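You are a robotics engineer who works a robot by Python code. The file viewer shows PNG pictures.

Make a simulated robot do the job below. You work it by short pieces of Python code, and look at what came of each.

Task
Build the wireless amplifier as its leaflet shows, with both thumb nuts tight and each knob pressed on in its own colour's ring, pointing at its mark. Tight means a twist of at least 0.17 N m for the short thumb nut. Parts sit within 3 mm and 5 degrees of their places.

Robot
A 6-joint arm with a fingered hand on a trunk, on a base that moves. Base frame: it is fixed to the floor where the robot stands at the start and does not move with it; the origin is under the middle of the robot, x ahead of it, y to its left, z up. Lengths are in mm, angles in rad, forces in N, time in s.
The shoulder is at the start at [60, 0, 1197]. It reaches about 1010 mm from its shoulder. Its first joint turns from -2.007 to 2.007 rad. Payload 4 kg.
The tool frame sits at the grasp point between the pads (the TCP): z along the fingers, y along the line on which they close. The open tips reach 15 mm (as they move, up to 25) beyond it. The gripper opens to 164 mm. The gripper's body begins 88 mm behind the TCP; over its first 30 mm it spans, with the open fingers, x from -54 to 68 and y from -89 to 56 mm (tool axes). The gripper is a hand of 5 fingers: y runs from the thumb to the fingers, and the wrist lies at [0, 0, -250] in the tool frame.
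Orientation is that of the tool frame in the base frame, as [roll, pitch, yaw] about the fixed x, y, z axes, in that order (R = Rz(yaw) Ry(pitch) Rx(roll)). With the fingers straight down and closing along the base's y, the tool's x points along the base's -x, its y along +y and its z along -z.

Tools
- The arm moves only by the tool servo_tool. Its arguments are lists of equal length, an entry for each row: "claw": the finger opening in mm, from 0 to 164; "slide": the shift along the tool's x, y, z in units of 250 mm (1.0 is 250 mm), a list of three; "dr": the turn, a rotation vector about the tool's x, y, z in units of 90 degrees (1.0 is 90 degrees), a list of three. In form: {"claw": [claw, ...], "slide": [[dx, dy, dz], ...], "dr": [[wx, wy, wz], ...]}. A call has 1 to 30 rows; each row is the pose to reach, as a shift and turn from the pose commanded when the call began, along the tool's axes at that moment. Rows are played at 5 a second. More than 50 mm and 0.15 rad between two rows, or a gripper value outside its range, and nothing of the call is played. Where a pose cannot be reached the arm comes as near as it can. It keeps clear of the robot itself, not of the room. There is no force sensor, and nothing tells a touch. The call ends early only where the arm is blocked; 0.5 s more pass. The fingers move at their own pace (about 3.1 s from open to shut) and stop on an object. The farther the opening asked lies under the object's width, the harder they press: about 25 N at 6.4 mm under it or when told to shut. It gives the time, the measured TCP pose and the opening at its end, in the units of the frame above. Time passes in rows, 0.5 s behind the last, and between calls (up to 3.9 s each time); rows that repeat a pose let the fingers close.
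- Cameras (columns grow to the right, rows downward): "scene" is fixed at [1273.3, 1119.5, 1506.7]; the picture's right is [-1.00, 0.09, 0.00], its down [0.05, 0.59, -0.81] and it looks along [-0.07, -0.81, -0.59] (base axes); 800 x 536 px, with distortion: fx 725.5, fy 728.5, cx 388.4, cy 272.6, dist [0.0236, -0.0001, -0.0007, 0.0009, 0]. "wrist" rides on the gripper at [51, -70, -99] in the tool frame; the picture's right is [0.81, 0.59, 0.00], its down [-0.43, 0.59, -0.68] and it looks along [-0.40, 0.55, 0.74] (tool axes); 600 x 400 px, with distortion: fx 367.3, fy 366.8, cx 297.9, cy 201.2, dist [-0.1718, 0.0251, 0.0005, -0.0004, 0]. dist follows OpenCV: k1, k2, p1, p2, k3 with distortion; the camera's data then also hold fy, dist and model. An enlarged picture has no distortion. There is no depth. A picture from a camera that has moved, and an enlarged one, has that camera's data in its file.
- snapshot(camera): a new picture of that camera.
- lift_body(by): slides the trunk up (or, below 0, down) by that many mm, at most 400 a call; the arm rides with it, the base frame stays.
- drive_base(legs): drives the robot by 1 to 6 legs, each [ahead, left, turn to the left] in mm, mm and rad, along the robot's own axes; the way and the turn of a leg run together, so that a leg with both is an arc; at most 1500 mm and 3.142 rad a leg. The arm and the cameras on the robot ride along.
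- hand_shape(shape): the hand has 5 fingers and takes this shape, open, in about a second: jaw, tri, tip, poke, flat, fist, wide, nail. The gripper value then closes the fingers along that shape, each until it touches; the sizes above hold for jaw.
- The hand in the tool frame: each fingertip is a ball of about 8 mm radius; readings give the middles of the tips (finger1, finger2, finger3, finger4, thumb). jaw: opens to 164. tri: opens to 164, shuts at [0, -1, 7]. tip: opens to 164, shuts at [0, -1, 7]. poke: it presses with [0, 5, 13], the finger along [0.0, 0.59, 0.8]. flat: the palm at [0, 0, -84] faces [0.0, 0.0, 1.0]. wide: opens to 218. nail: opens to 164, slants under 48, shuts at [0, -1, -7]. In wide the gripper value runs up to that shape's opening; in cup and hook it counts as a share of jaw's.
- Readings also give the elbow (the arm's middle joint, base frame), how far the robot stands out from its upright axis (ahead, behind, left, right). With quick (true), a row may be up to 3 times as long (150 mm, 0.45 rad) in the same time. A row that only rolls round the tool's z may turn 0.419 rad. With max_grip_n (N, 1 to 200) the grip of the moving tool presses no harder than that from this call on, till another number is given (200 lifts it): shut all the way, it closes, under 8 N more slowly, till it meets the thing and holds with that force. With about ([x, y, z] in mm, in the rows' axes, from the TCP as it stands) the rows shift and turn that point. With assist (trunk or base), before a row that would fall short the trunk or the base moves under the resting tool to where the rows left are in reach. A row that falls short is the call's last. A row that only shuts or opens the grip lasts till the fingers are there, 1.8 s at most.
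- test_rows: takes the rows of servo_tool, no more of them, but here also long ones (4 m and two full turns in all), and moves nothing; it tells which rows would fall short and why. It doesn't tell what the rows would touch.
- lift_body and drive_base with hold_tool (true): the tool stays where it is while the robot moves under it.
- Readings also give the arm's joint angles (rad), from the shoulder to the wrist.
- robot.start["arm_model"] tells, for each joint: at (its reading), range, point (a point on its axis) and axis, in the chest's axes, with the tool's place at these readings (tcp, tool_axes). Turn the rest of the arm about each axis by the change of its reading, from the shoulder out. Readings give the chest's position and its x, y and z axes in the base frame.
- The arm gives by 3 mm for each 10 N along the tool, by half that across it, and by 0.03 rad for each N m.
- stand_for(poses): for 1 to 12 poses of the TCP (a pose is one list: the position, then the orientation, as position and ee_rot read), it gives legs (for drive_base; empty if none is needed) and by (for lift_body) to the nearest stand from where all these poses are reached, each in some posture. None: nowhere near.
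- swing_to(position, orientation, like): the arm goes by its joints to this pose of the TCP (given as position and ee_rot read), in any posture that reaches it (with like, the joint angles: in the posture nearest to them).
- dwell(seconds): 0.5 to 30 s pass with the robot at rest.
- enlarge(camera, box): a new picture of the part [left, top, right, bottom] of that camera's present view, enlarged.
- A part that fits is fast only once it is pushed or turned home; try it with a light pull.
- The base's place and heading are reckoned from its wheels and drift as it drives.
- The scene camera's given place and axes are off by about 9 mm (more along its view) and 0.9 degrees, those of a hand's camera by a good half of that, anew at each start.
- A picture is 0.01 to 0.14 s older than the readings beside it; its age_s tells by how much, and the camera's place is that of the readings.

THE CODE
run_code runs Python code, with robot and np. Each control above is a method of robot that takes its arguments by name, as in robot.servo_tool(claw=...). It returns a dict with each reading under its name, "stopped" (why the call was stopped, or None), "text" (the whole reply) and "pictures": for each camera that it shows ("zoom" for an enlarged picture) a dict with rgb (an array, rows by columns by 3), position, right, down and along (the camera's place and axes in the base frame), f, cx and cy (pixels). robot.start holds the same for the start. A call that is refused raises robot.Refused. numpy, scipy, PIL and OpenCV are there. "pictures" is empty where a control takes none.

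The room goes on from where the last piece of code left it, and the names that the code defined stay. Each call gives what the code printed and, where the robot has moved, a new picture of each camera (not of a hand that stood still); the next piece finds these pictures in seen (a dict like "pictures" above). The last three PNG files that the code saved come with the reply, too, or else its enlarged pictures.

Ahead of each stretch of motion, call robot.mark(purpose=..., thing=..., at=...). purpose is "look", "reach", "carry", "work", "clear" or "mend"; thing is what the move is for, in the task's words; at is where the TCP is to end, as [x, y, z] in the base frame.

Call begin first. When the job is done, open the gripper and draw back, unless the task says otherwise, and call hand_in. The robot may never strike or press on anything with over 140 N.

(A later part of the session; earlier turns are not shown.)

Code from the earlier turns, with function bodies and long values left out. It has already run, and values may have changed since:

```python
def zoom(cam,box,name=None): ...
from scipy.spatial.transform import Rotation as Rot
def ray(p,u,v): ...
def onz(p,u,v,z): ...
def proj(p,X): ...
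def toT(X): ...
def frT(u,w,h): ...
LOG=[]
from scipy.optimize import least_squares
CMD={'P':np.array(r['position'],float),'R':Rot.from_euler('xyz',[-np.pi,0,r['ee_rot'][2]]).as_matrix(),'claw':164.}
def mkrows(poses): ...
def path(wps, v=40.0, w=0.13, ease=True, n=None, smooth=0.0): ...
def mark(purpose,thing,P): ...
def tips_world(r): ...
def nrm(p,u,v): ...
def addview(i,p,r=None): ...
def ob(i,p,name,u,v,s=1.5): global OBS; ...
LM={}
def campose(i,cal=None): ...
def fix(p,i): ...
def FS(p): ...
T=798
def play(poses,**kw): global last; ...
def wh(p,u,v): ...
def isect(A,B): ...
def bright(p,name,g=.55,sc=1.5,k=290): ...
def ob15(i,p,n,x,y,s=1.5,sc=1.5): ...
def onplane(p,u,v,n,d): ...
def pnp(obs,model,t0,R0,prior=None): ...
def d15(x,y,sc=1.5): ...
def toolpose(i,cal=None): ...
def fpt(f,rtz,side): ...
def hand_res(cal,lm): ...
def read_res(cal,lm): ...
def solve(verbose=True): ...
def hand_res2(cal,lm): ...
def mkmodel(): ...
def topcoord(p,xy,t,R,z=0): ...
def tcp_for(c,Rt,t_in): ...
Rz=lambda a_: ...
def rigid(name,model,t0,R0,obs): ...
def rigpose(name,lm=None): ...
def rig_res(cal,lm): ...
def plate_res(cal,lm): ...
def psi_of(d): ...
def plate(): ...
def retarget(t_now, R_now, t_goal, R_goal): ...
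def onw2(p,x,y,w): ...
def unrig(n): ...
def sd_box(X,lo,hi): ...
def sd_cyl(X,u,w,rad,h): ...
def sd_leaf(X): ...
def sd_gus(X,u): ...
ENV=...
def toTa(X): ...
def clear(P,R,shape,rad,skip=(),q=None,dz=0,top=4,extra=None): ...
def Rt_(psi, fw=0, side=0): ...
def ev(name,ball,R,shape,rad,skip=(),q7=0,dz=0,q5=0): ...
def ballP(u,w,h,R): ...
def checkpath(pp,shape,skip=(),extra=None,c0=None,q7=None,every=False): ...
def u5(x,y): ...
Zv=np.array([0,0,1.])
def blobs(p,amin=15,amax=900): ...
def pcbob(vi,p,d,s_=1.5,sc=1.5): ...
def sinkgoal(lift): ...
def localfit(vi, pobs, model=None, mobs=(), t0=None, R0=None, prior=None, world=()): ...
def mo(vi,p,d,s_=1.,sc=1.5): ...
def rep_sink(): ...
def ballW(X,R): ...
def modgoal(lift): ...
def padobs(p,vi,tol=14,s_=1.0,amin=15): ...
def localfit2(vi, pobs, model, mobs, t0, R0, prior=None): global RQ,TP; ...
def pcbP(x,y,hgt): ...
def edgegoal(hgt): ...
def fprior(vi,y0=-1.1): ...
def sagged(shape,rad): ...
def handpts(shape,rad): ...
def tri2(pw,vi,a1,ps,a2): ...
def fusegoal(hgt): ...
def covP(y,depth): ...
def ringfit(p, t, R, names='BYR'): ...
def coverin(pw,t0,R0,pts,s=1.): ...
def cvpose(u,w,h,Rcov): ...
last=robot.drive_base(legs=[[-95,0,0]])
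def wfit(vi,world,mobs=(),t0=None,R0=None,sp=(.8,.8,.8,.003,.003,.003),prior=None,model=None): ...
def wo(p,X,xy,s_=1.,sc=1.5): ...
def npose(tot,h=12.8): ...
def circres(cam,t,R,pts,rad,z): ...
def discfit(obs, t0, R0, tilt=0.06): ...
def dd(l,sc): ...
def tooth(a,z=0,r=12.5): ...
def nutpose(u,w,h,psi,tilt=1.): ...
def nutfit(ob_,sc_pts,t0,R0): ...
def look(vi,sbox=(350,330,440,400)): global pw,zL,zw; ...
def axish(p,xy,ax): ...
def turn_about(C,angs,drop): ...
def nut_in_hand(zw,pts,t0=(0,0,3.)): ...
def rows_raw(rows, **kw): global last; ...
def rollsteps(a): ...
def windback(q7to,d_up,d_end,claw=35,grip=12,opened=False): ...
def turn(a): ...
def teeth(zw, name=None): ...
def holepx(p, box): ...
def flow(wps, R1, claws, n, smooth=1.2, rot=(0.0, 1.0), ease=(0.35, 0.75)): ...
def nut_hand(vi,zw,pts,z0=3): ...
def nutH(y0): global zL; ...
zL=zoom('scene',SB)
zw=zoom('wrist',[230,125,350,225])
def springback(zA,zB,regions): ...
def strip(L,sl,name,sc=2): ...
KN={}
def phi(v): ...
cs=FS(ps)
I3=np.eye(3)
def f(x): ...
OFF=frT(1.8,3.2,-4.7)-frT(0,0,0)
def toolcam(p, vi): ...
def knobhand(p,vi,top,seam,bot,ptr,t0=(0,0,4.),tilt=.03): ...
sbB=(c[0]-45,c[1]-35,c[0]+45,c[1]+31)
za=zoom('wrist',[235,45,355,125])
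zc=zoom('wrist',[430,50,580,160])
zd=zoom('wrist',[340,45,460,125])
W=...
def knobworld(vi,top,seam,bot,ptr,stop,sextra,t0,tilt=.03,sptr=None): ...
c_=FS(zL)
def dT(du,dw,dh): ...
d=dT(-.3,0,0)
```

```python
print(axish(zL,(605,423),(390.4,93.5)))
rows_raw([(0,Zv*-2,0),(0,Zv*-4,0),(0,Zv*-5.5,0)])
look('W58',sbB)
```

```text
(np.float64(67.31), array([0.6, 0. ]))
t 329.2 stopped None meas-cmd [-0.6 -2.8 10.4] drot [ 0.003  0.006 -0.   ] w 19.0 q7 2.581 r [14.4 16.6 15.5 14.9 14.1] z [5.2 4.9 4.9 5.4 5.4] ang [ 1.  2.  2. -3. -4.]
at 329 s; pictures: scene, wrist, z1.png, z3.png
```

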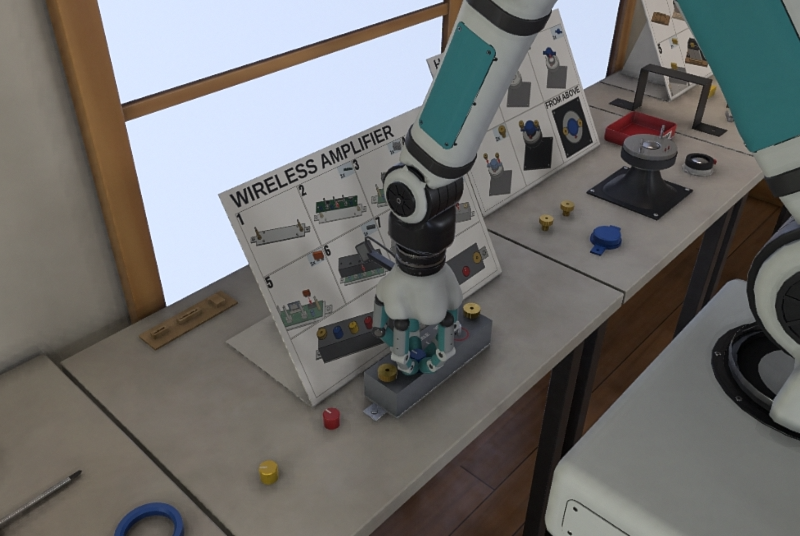

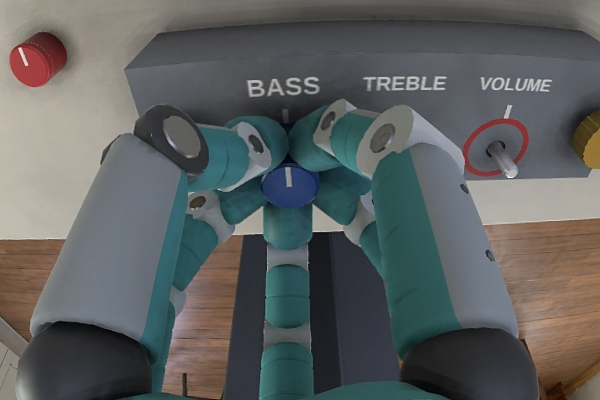

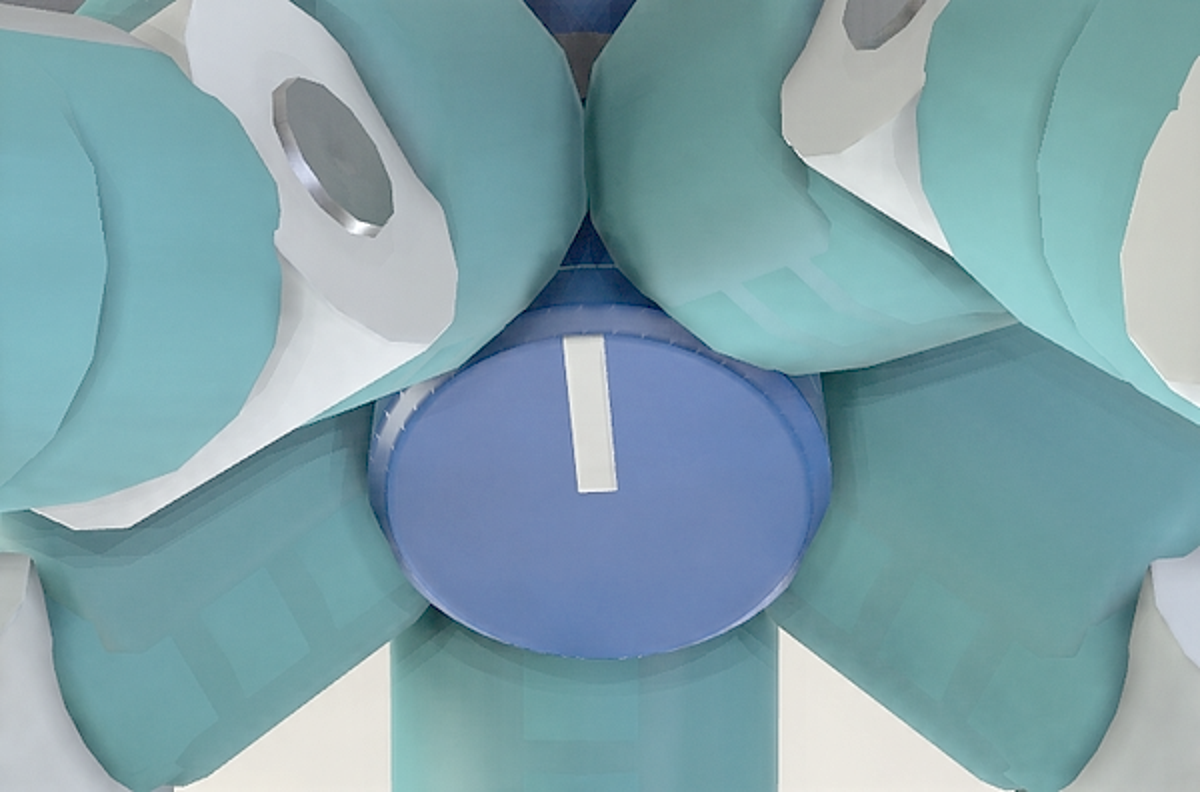

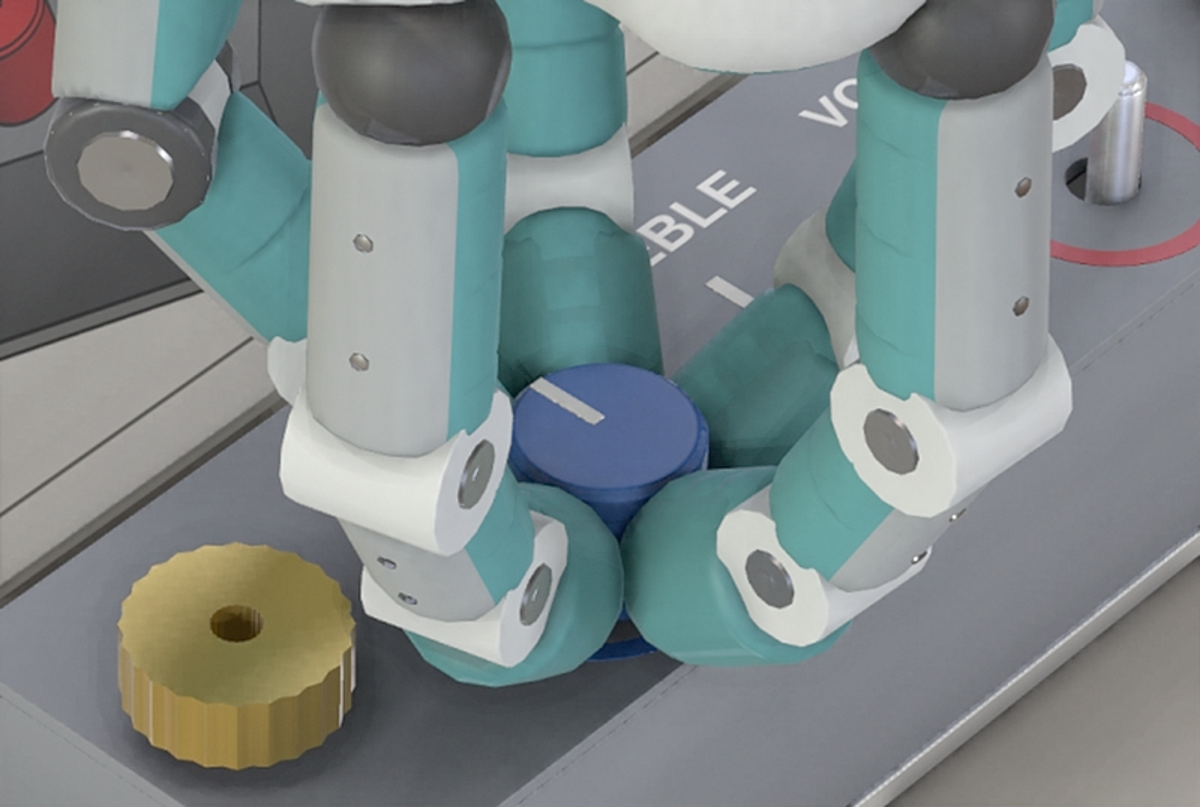

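```python
print(axish(zL,(606,426),(390.4,93.5)))
rows_raw([(0,Zv*-2,0),(0,Zv*-3.8,0)])
look('W59',sbB)
```

```text
(np.float64(66.89), array([-0.5, -0. ]))
t 329.8 stopped None meas-cmd [ 0.1 -3.3 13.5] drot [0.007 0.007 0.002] w 19.3 q7 2.58 r [14.1 15.4 14.9 13.8 14.1] z [3.7 4.5 5.5 4.7 5.4] ang [-3. -1.  7. -8. -4.]
at 330 s; pictures: scene, wrist, z1.png, z3.png
```

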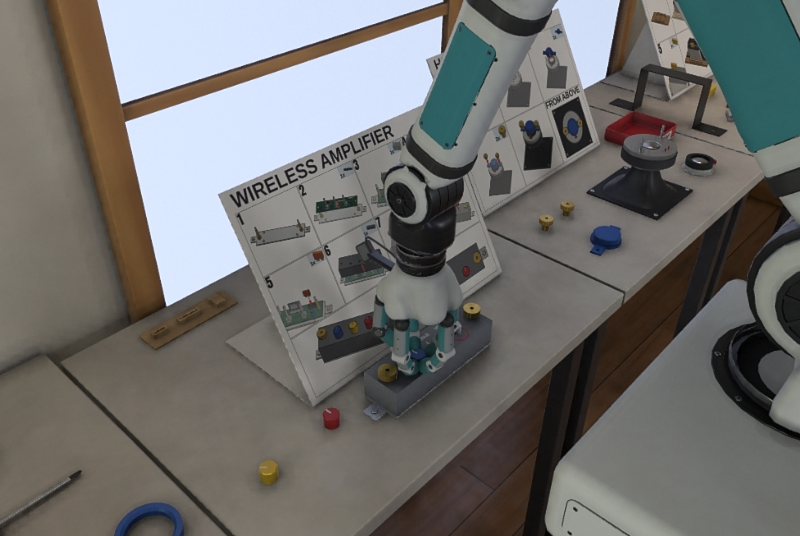

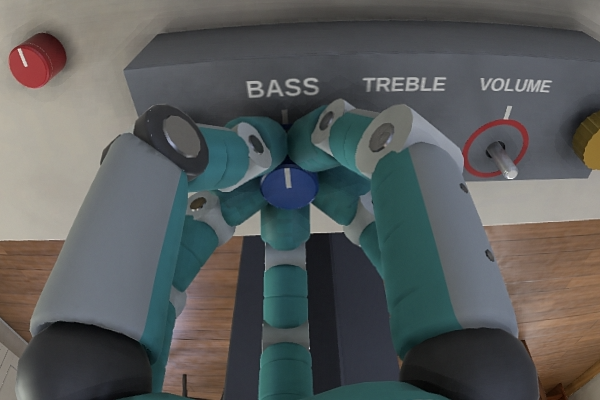

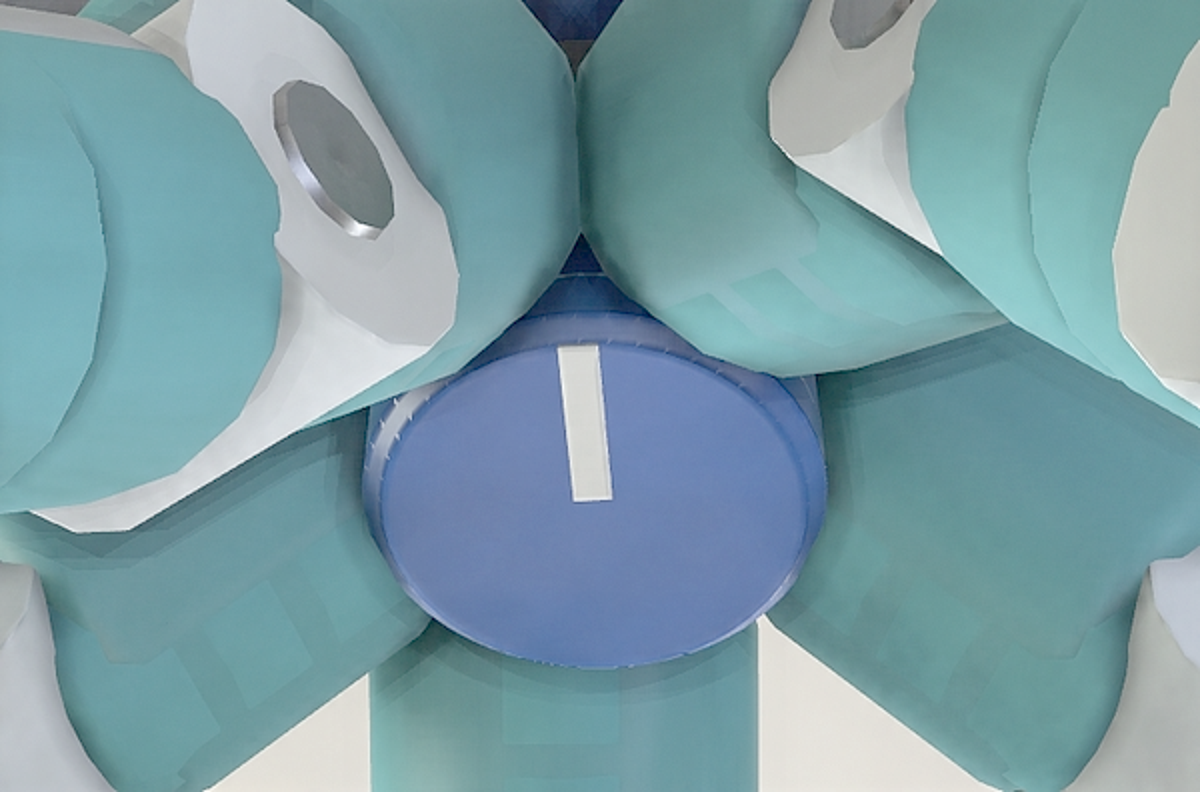

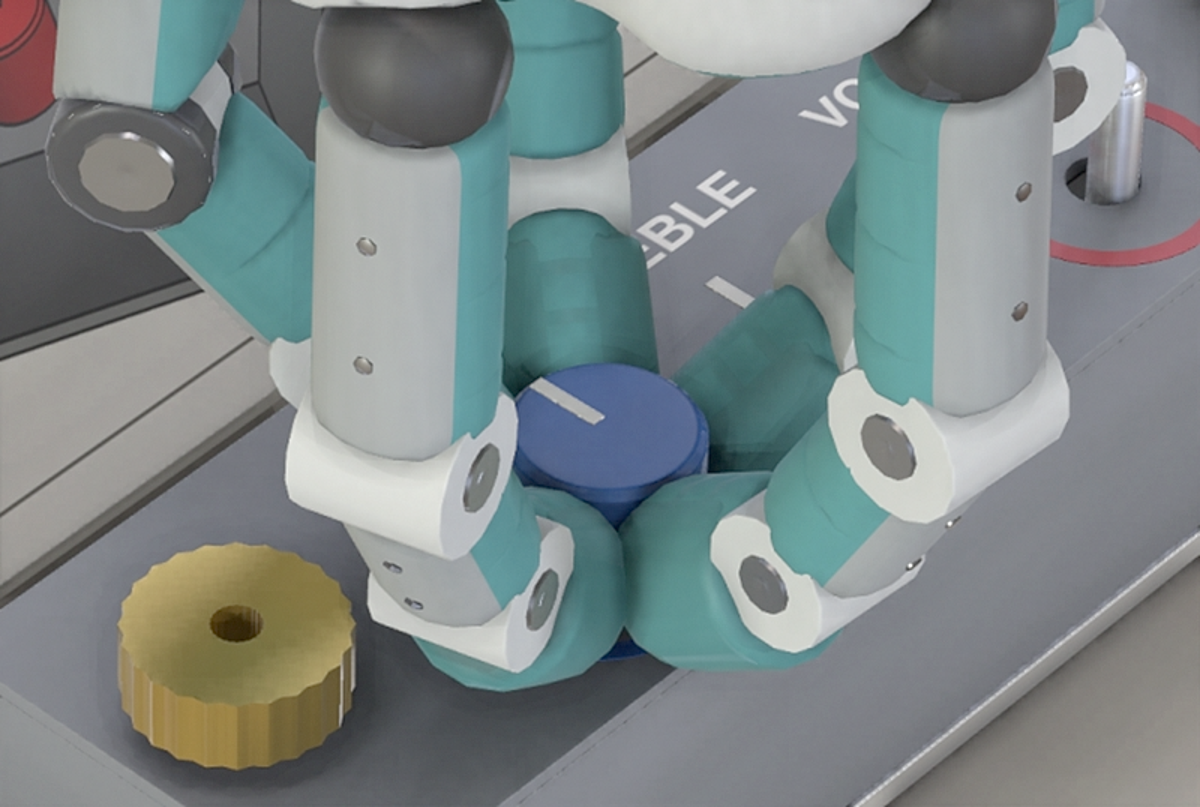

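```python
rows_raw([(0,Zv*4.5,0),(0,Zv*8.5,0),(0,Zv*11.2,0)])
look('W60',sbB)
```

```text
t 330.6 stopped None meas-cmd [-0.4 -4.   3.3] drot [0.004 0.005 0.001] w 19.2 q7 2.58 r [15.3 15.4 14.9 13.8 14.1] z [4.5 4.5 5.5 4.7 5.4] ang [-1. -1.  7. -8. -4.]
at 331 s; pictures: scene, wrist, z1.png, z3.png
```

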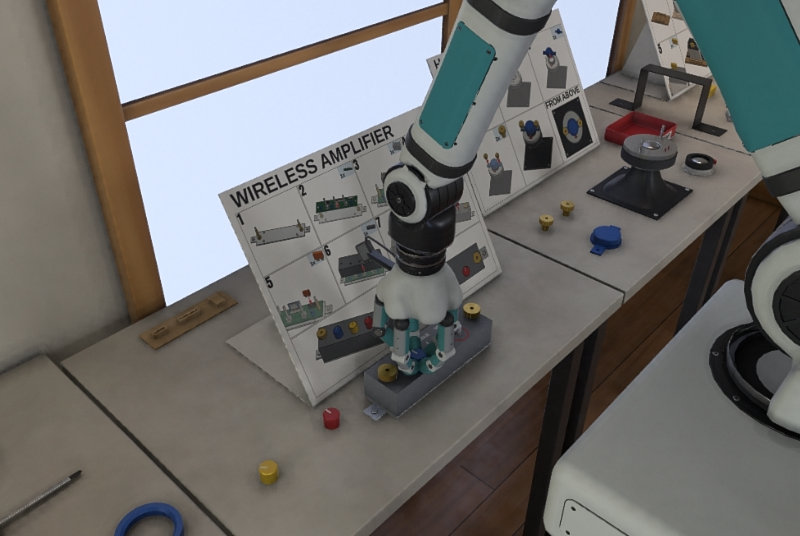

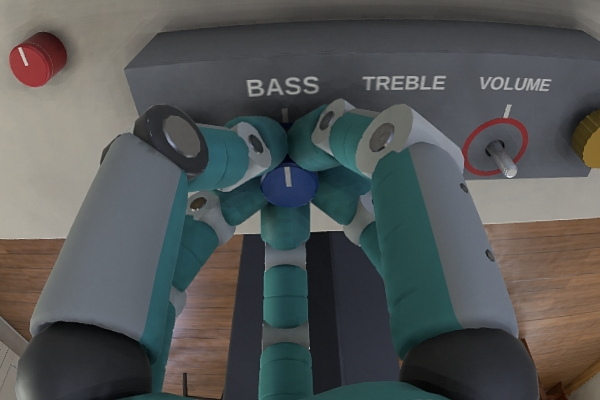

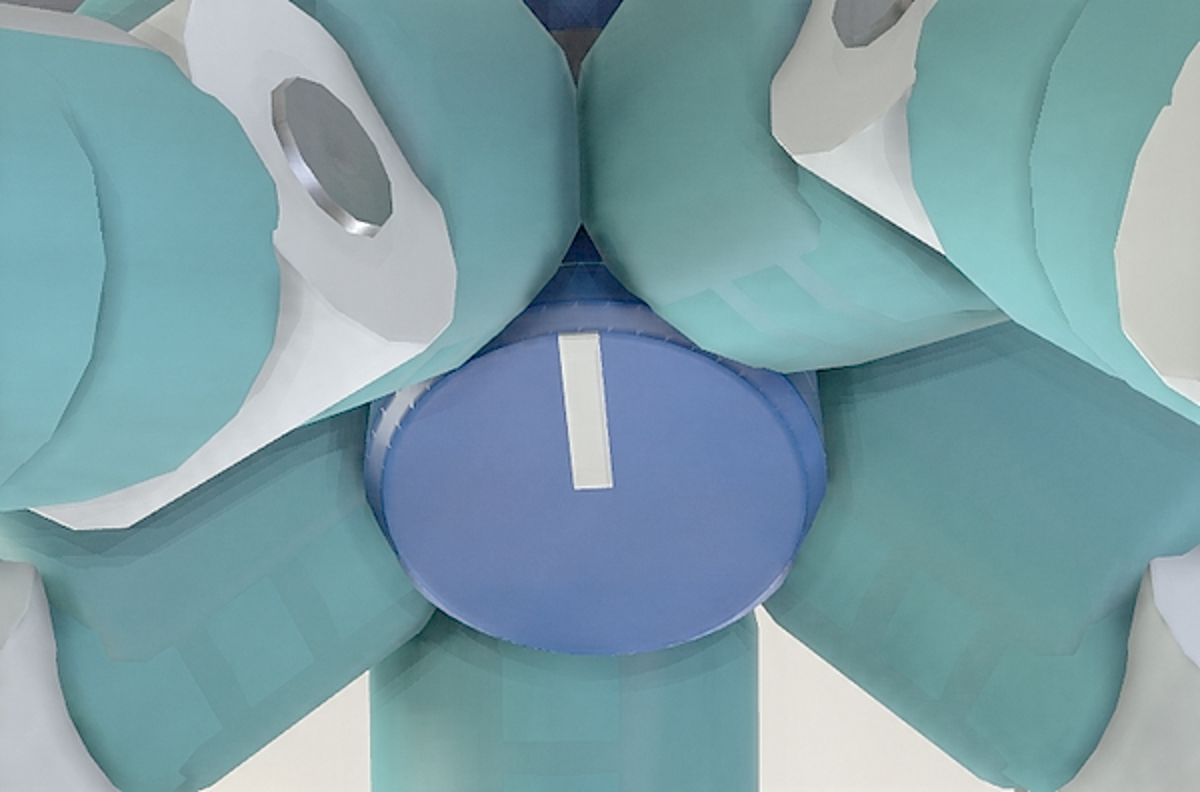

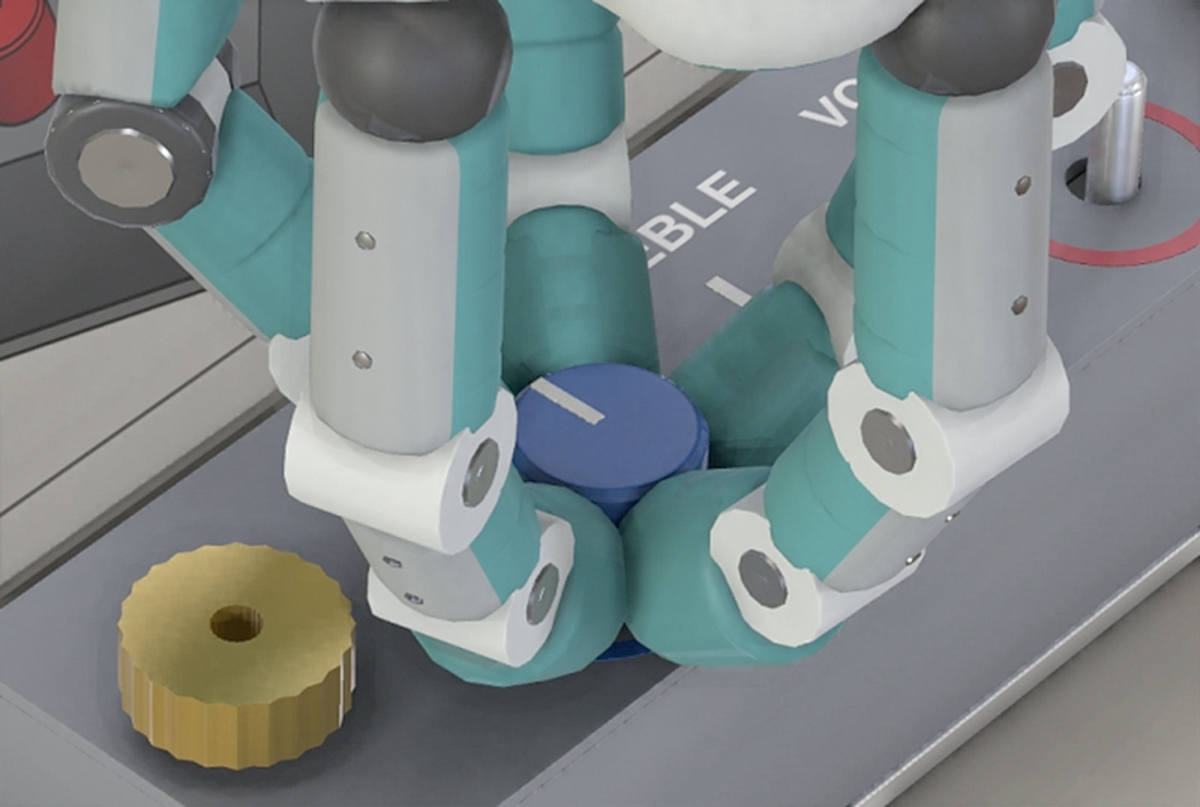

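```python
mark('clear','blue knob',frT(390.3,93.6,105))
rows_raw([(0,Zv*-1.5,0),(31,Zv*-1.5,0)])
look('W61',sbB)
c=proj(cs,frT(*KN['yellow'][0],12))[0]
zy=zoom('scene',[c[0]-30,c[1]-22,c[0]+30,c[1]+22]);bright(zy,'z2',sc=1.5,g=.7)
```

```text
t 332.3 stopped None meas-cmd [-0.6 -2.2  4.6] drot [0.005 0.007 0.001] w 31.5 q7 2.583 r [21.8 22.3 22.6 22.  22.4] z [5.  5.8 5.6 6.1 5.6] ang [-2. -1. -2.  0.  1.]
at 332 s; pictures: scene, wrist, z1.png, z3.png, z2.png
```

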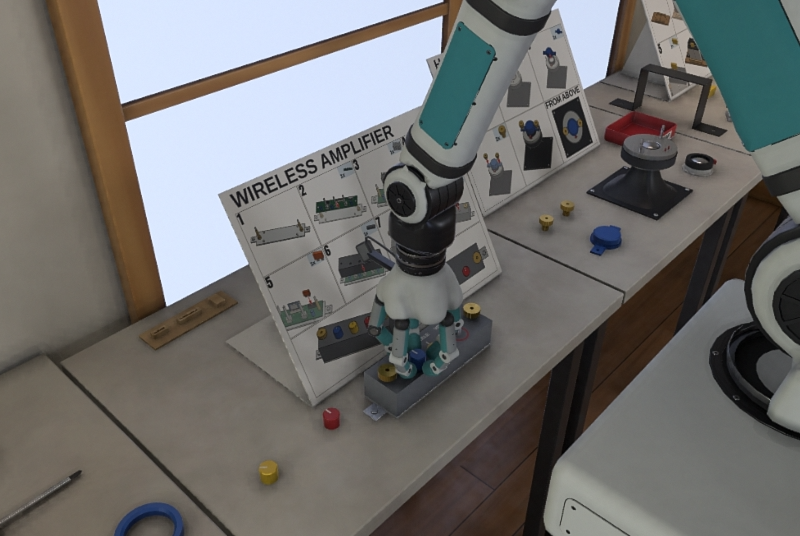

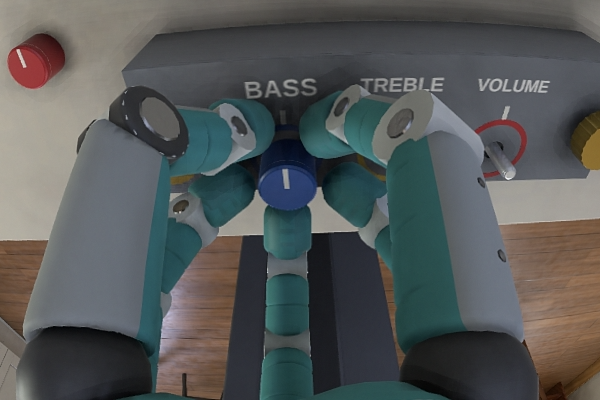

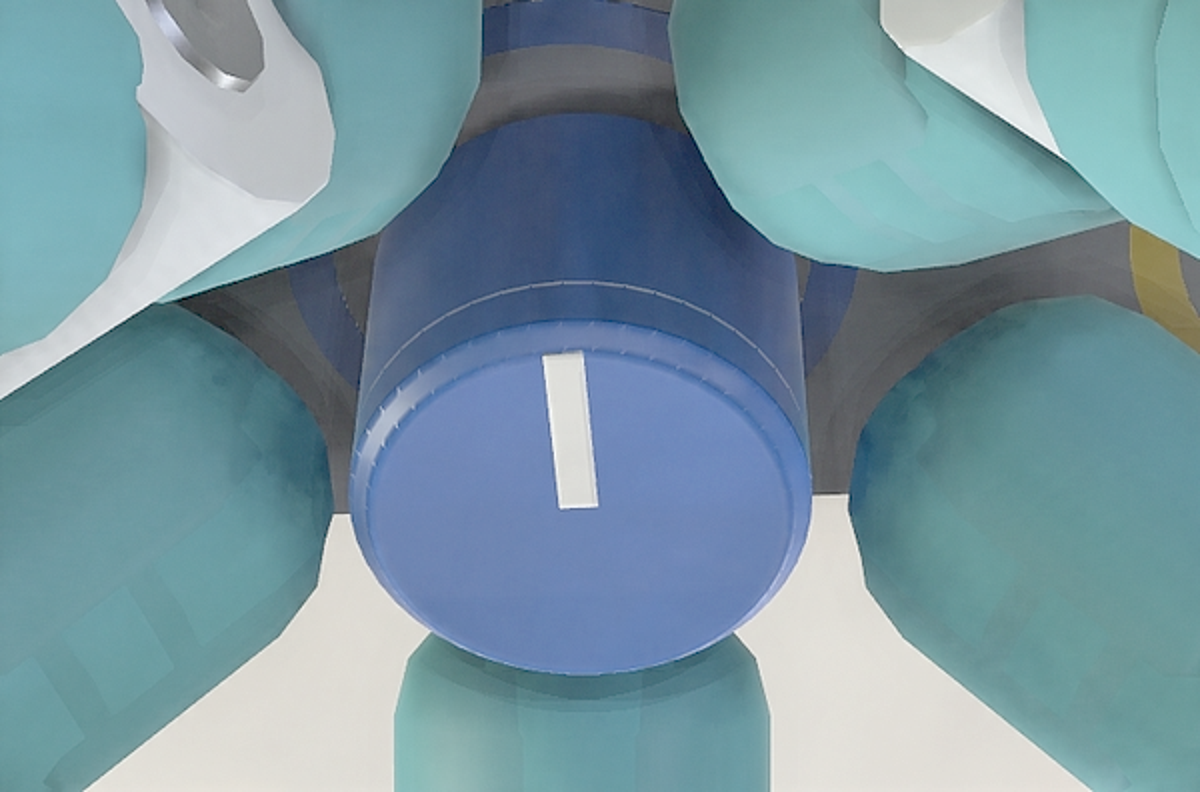

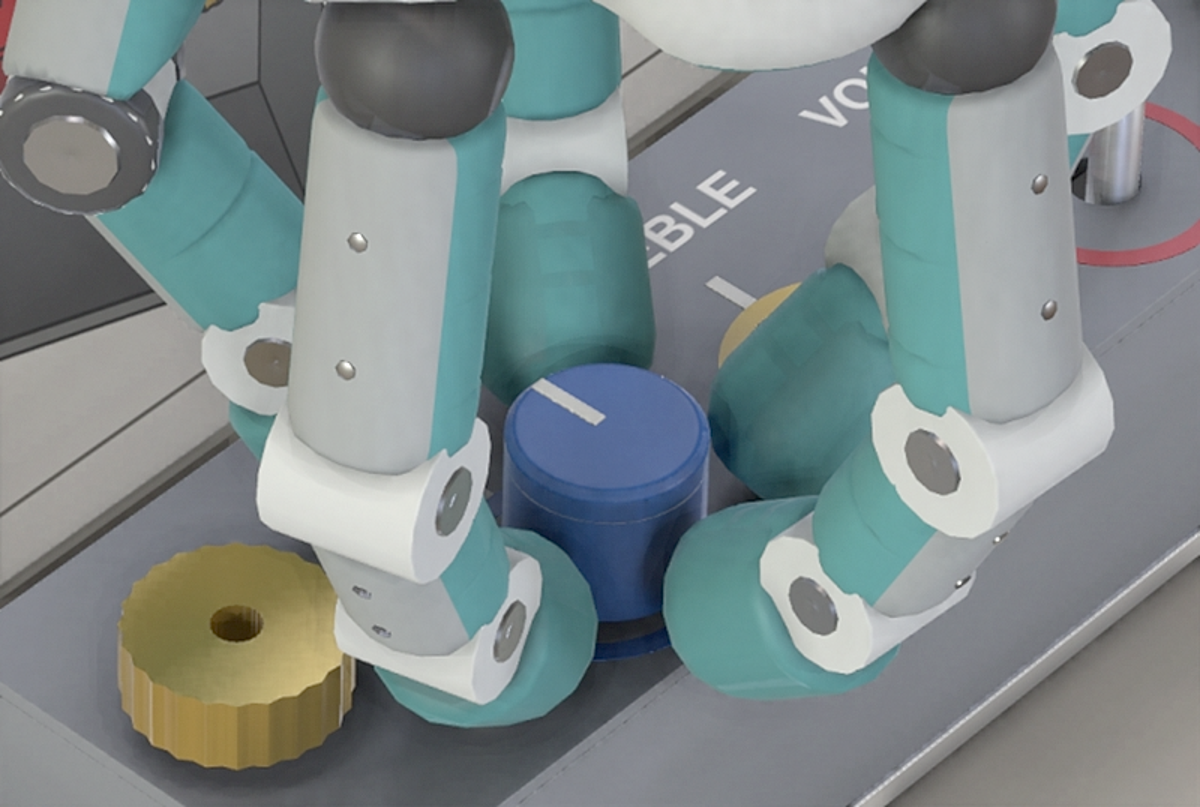

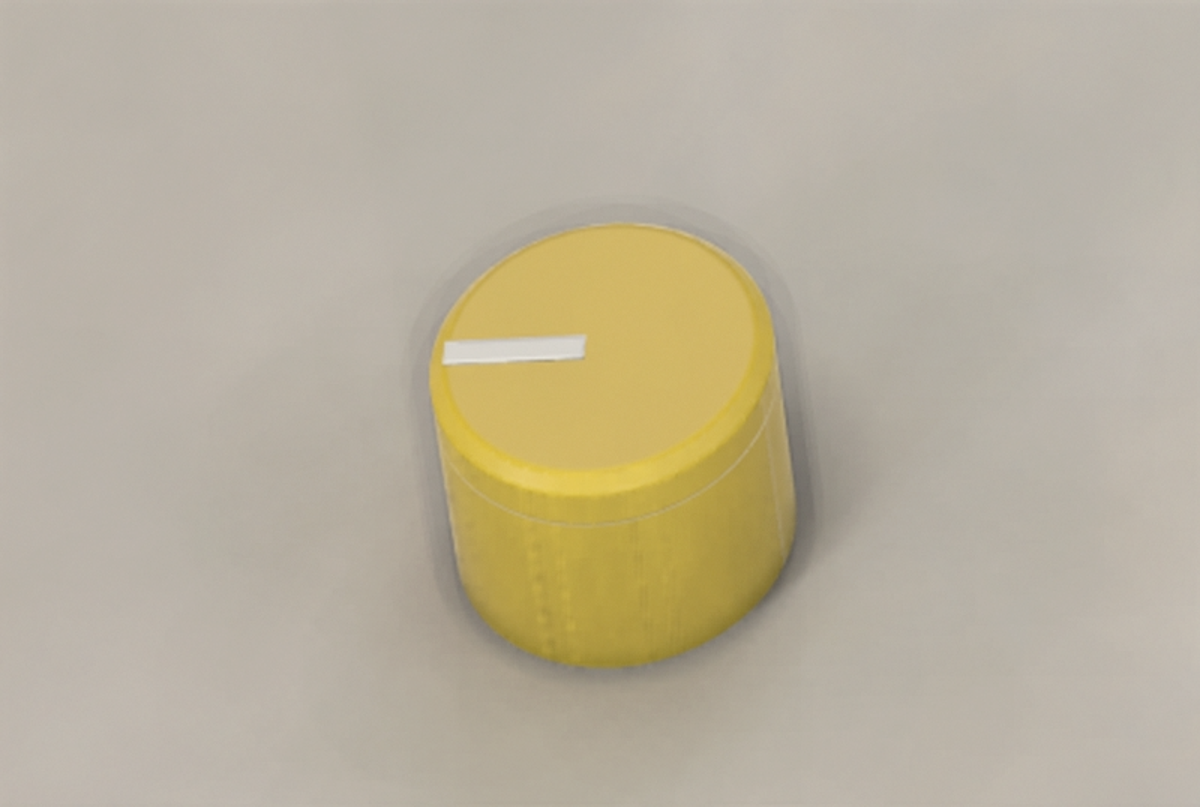

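```python
def scene_knob(z_,top,seam,bot,ptr,c0):
    cb=FS(z_);top,seam,bot=dd(top,1.5),dd(seam,1.5),dd(bot,1.5)
    def f(x):
        t=frT(x[0],x[1],0)
        return np.r_[circres(cb,t,I3,top,10.05,x[2]),circres(cb,t,I3,seam,11,x[2]-3.7),circres(cb,t,I3,bot,11,x[2]-17.8),(x[2]-19.3)*.3]
    s=least_squares(f,[*c0,19.3]);a,b=[onz(cb,*d15(*xy),T+s.x[2]) for xy in ptr]
    print(s.x.round(2),s.fun.round(2),'pointer',phi(b-a).round(2));return s.x[:2],phi(b-a)
KN['yellow']=scene_knob(zy,[(444,380),(480,291),(620,225),(715,250),(754,325),(700,425),(585,469),(490,444)],[(450,468),(510,510),(590,525),(690,498),(760,430)],[(465,596),(520,645),(605,667),(700,643),(780,575)],[(585,347),(443,353)],KN['yellow'][0])
def cyl(c,r,h): return lambda X:(lambda a,b:np.where((a>0)&(b>0),np.hypot(a,b),np.maximum(a,b)))(np.hypot(X[:,0]-c[0],X[:,1]-c[1])-r,X[:,2]-h)
ENV['knobB']=cyl((390.3,93.6),11,66.9)
for psi in range(-150,-99,6):
    R=Rt_(psi);c=toT(LM['shY']);P=ballP(c[0],c[1],60.2,R)
    print('Y',psi,clear(P-OFF,R,'jaw',23,('shY','cover','shB'),None,0,2))
ENV['knobY']=cyl((346.2,93.9),11,66.9)
for psi in list(range(-80,-39,4)):
    R=Rt_(psi);c=toT(LM['shR']);P=ballP(c[0],c[1],60.2,R)
    print('R',psi,clear(P-OFF,R,'jaw',23,('shR','cover','shY','postR'),None,0,2))
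for psi in list(range(-170,0,8)):
    R=Rt_(psi);c=KN['red'][0];P=ballP(c[0],c[1],14,R)
    print('Rpick',psi,clear(P-OFF,R,'jaw',26,('red','table'),None,0,3))
kY=ENV.pop('knobY')
```

```text
[620.45 123.1   19.21] [-0.03 -0.52 -0.09  0.11 -0.22 -0.53 -0.33 -0.26  0.25  0.05  0.16  0.16 -0.01  0.14 -0.09  0.09 -0.03  0.14 -0.03] pointer 43.07
Y -150 [(-2.5, 'knobB', '42'), (10.7, 'shR', '22')]
Y -144 [(-0.8, 'knobB', '42'), (8.4, 'shR', '22')]
Y -138 [(1.4, 'knobB', '42'), (6.5, 'shR', '22')]
Y -132 [(4.0, 'knobB', '42'), (5.3, 'shR', '22')]
Y -126 [(4.8, 'shR', '22'), (6.8, 'knobB', '42')]
Y -120 [(4.3, 'knobB', 'T2'), (5.1, 'shR', '22')]
Y -114 [(1.7, 'knobB', 'T2'), (6.2, 'shR', '22')]
Y -108 [(-0.6, 'knobB', 'T2'), (7.9, 'shR', '22')]
Y -102 [(-2.3, 'knobB', 'T2'), (10.2, 'shR', '22')]
R -80 [(-3.0, 'knobY', 'T2'), (5.2, 'nut2', '22')]
R -76 [(-2.0, 'knobY', 'T2'), (6.8, 'nut2', '22')]
R -72 [(-0.9, 'knobY', 'T2'), (6.8, 'nut2', '32')]
R -68 [(0.5, 'knobY', 'T2'), (5.2, 'nut2', '32')]
R -64 [(2.1, 'knobY', 'T2'), (3.8, 'nut2', '32')]
R -60 [(2.5, 'nut2', '32'), (3.9, 'knobY', 'T2')]
R -56 [(1.3, 'nut2', '32'), (5.8, 'knobY', 'T2')]
R -52 [(0.4, 'nut2', '32'), (6.4, 'knobY', '12')]
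R -48 [(-0.4, 'nut2', '32'), (4.5, 'knobY', '12')]
R -44 [(-0.9, 'nut2', '32'), (2.7, 'knobY', '12')]
R -40 [(-1.1, 'nut2', '32'), (1.0, 'knobY', '12')]
Rpick -170 [(1.9, 'leaflet', 'cam'), (13.5, 'nut1', '20'), (14.1, 'cover', '20')]
Rpick -162 [(-2.9, 'leaflet', 'cam'), (6.7, 'nut1', '20'), (9.7, 'cover', '21')]
Rpick -154 [(-6.1, 'leaflet', 'cam'), (1.7, 'nut1', '20'), (6.2, 'cover', '21')]
Rpick -146 [(-7.4, 'leaflet', 'cam'), (-0.5, 'nut1', '20'), (3.8, 'cover', '21')]
Rpick -138 [(-2.5, 'leaflet', 'cam'), (1.1, 'nut1', '20'), (2.1, 'cover', '21')]
Rpick -130 [(1.2, 'cover', '21'), (2.2, 'leaflet', '10'), (5.9, 'nut1', '20')]
Rpick -122 [(0.1, 'leaflet', '10'), (1.1, 'cover', '21'), (12.4, 'nut1', '20')]
Rpick -114 [(-1.1, 'leaflet', '10'), (4.2, 'cover', '21'), (19.9, 'nut1', '20')]
Rpick -106 [(-1.4, 'leaflet', '10'), (9.9, 'cover', '21'), (21.0, 'nut1', '30')]
Rpick -98 [(2.0, 'leaflet', '10'), (13.5, 'nut1', '30'), (14.1, 'cover', '30')]
Rpick -90 [(6.7, 'nut1', '30'), (7.8, 'leaflet', '11'), (9.7, 'cover', '31')]
Rpick -82 [(1.7, 'nut1', '30'), (6.2, 'cover', '31'), (10.2, 'postL', '30')]
Rpick -74 [(-0.5, 'nut1', '30'), (3.8, 'cover', '31'), (8.1, 'postL', '30')]
Rpick -66 [(1.1, 'nut1', '30'), (2.1, 'cover', '31'), (5.3, 'leaflet', '20')]
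Rpick -58 [(1.2, 'cover', '31'), (2.2, 'leaflet', '20'), (5.9, 'nut1', '30')]
Rpick -50 [(0.1, 'leaflet', '20'), (1.1, 'cover', '31'), (12.4, 'nut1', '30')]
Rpick -42 [(-1.1, 'leaflet', '20'), (4.2, 'cover', '31'), (19.9, 'nut1', '30')]
Rpick -34 [(-1.4, 'leaflet', '20'), (9.9, 'cover', '31'), (21.0, 'nut1', '40')]
Rpick -26 [(2.0, 'leaflet', '20'), (13.5, 'nut1', '40'), (14.1, 'cover', '40')]
Rpick -18 [(6.7, 'nut1', '40'), (7.8, 'leaflet', '21'), (9.7, 'cover', '41')]
Rpick -10 [(1.7, 'nut1', '40'), (6.2, 'cover', '41'), (10.2, 'postL', '40')]
Rpick -2 [(-0.5, 'nut1', '40'), (3.8, 'cover', '41'), (8.1, 'postL', '40')]
at 332 s; pictures: none, as the robot has not moved
```

```python
prev=None
for l in LOG:
    F=np.array(l['fingertips']);key=tuple((np.hypot(F[:,0],F[:,1])>np.hypot(F[:,0],F[:,1]).min()+25).tolist())
    if key!=prev: print(l['t'],l['width'],F.tolist())
    prev=key
```

```text
1.4 164.1 [[85.4, -28.5, 6.5], [53.0, 72.6, 8.1], [-53.4, 72.8, 6.0], [-84.6, -28.2, 6.9], [0.9, -91.2, 6.6]]
11.9 164.1 [[108.8, -35.2, -8.6], [53.0, 72.6, 8.1], [-53.4, 72.8, 6.0], [-109.6, -34.7, -8.0], [0.9, -91.2, 6.6]]
15.7 82.7 [[113.2, -36.9, -11.7], [29.5, 39.1, 6.6], [-28.4, 39.6, 7.2], [-113.3, -37.7, -11.8], [0.2, -49.2, 5.7]]
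30.8 25.7 [[19.2, -5.9, 5.7], [11.5, 15.8, 6.0], [-12.2, 16.3, 6.1], [-18.3, -5.8, 5.8], [0.1, -21.0, 6.6]]
55.1 41.8 [[108.8, -34.1, -6.4], [16.4, 24.0, 7.0], [-16.9, 23.9, 7.2], [-112.6, -36.8, -10.5], [0.2, -28.7, 5.9]]
130.0 147.3 [[77.3, -25.3, 5.9], [48.3, 66.9, 6.8], [-47.3, 66.3, 5.5], [-77.8, -26.1, 7.3], [-0.5, -82.5, 6.2]]
at 332 s; pictures: none, as the robot has not moved
```

```python
c=proj(cs,frT(*KN['red'][0],12))[0]
zr=zoom('scene',[c[0]-30,c[1]-22,c[0]+30,c[1]+22]);bright(zr,'z2',sc=1.5,g=.7)
```

```text
at 332 s; pictures: z2.png
```

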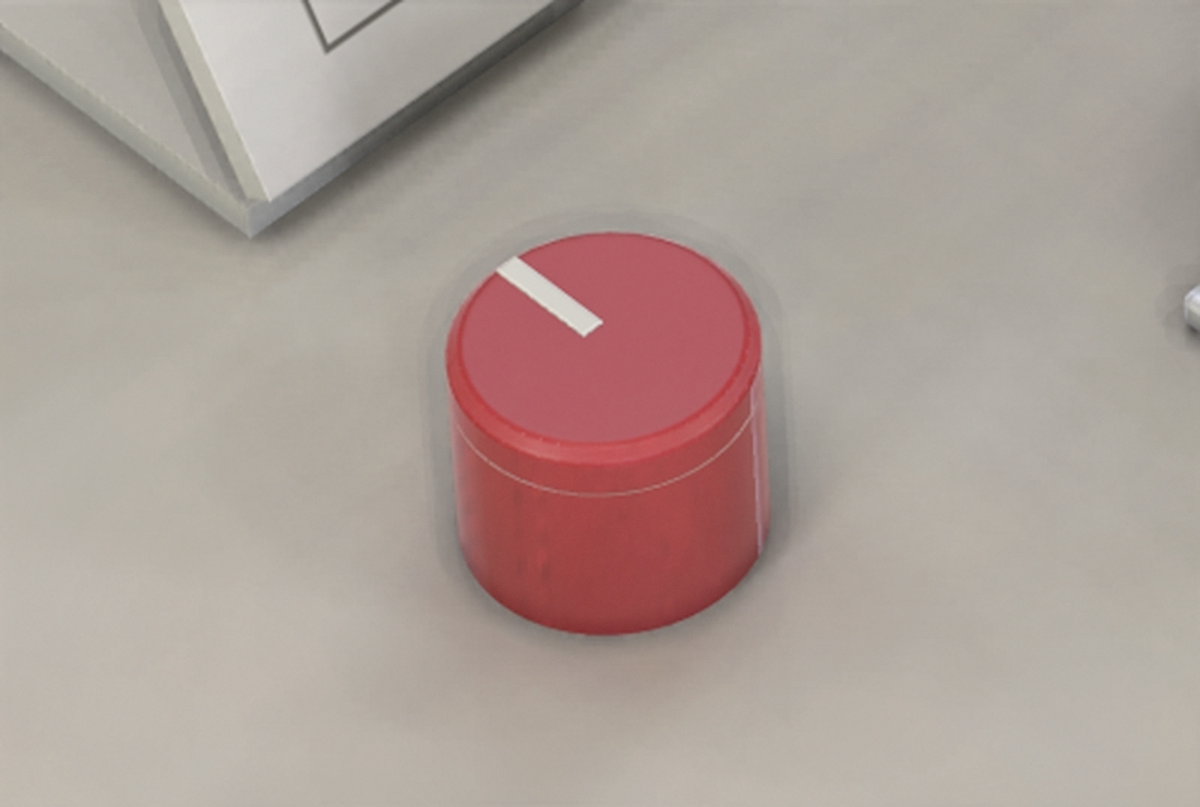

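```python
KN['red']=scene_knob(zr,[(461,345),(492,274),(610,234),(700,260),(746,335),(700,412),(600,443),(505,418)],[(465,438),(520,478),(600,495),(690,471),(745,425)],[(470,570),(520,613),(610,634),(700,612),(755,565)],[(593,329),(506,263)],KN['red'][0])
print('leaflet corner',toT(onz(FS(zr),*d15(252,236),T+1.5)),toT(onz(FS(zr),*d15(575,5),T+1.5)))
ENV['red']=cyl(KN['red'][0],11,19.3);ENV['yellow']=cyl(KN['yellow'][0],11,19.3)
OFF=dT(1.0,3.3,-4.8)
Rr=Rt_(-86);u,w=KN['red'][0]
P0=CMD['P'].copy()
wps=[P0+Zv*42,ballP(u-25,w-22,98,Rr),ballP(u,w-3,72,Rr),ballP(u,w,50,Rr),ballP(u,w,20.5,Rr)]
pp=flow(wps,Rr,[31,36,36,36,36],15,smooth=1.0,rot=(.17,.72))
checkpath(pp,'jaw',skip=('shB','postL','table'),every=True)
```

```text
[510.83 132.2   19.16] [-0.19  0.11 -0.17 -0.33 -0.14 -0.12 -0.24 -0.26  0.06 -0.04  0.16 -0.01 -0.    0.02 -0.13 -0.    0.08  0.12 -0.04] pointer 90.13
leaflet corner [510.76  170.685   1.5  ] [479.016 171.062   1.5  ]
max step 18.6 0.137
0 [391.  94.  71.] 31 [-0.    0.55  0.    2.19 -0.    0.4   2.58] 0.0 (3.8, 'knobB', '22')
1 [391.  94.  81.] 31 [-0.    0.52  0.    2.2  -0.    0.42  2.58] 0.0 (6.0, 'knobB', '22')
2 [392.  94.  96.] 31 [-0.01  0.48  0.    2.2  -0.    0.46  2.56] 0.0 (16.9, 'knobB', '22')
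3 [401.  96. 106.] 31 [-0.03  0.46  0.    2.2  -0.    0.48  2.45] 0.0 (24.1, 'knobB', '22')
4 [417.  98. 107.] 32 [-0.07  0.46  0.    2.19 -0.    0.49  2.35] 0.0 (25.3, 'knobB', '22')
5 [436. 102. 107.] 33 [-0.11  0.47  0.    2.17 -0.    0.5   2.25] 0.0 (26.9, 'knobB', '22')
6 [454. 105. 106.] 34 [-0.15  0.48  0.    2.16 -0.    0.5   2.16] 0.0 (30.0, 'nut1', '22')
7 [472. 108. 105.] 35 [-0.19  0.5   0.    2.13 -0.    0.51  2.06] 0.0 (29.4, 'nut1', '22')
8 [488. 113. 100.] 36 [-0.22  0.52  0.    2.1  -0.    0.51  1.96] 0.0 (31.4, 'nut1', '32')
9 [500. 121.  90.] 36 [-0.25  0.57  0.    2.07 -0.    0.51  1.84] 0.0 (30.5, 'nut1', '32')
10 [508. 128.  76.] 36 [-0.26  0.61  0.    2.03 -0.    0.5   1.77] 0.0 (29.0, 'nut1', '32')
11 [511. 131.  59.] 36 [-0.26  0.66  0.    2.01 -0.    0.47  1.78] 0.0 (22.1, 'nut1', '31')
12 [511. 132.  43.] 36 [-0.26  0.7   0.    1.99 -0.    0.45  1.78] 0.0 (12.9, 'nut1', '31')
13 [511. 132.  32.] 36 [-0.26  0.73  0.    1.99 -0.    0.43  1.78] 0.0 (7.2, 'nut1', '30')
14 [511. 132.  27.] 36 [-0.26  0.74  0.    1.98 -0.    0.42  1.78] 0.0 (4.9, 'nut1', '30')
rows 15 worst [((3.8, 'knobB', '22'), 0), ((4.9, 'nut1', '30'), 14), ((6.0, 'knobB', '22'), 1)] end q [-0.26  0.74  0.    1.98 -0.    0.42  1.78]
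at 332 s; pictures: none, as the robot has not moved
```

```python
mark('reach','red knob',ballP(u,w,15.5,Rr)-OFF)
play(pp,max_grip_n=12)
print(last['fingertips'])
c=proj(cs,frT(u,w,30))[0];sbr=(c[0]-60,c[1]-50,c[0]+60,c[1]+32)
look('W62',sbr)
c=proj(cs,frT(390,94,55))[0]
zb=zoom('scene',[c[0]-36,c[1]-26,c[0]+36,c[1]+24]);bright(zb,'z2',sc=1.5,g=.7)
```

```text
t 335.6 cmd [511.827 135.502  22.7  ] meas-cmd [-1.336 -2.952  4.   ] drot [-0.003 -0.001 -0.   ] width 36.2 chest z 1194.4 q7 1.784 {}
[[25.3, -7.8, 5.4], [15.0, 20.6, 7.5], [-15.7, 21.5, 6.2], [-23.8, -7.9, 6.5], [-0.5, -25.5, 6.7]]
at 336 s; pictures: scene, wrist, z1.png, z3.png, z2.png
```

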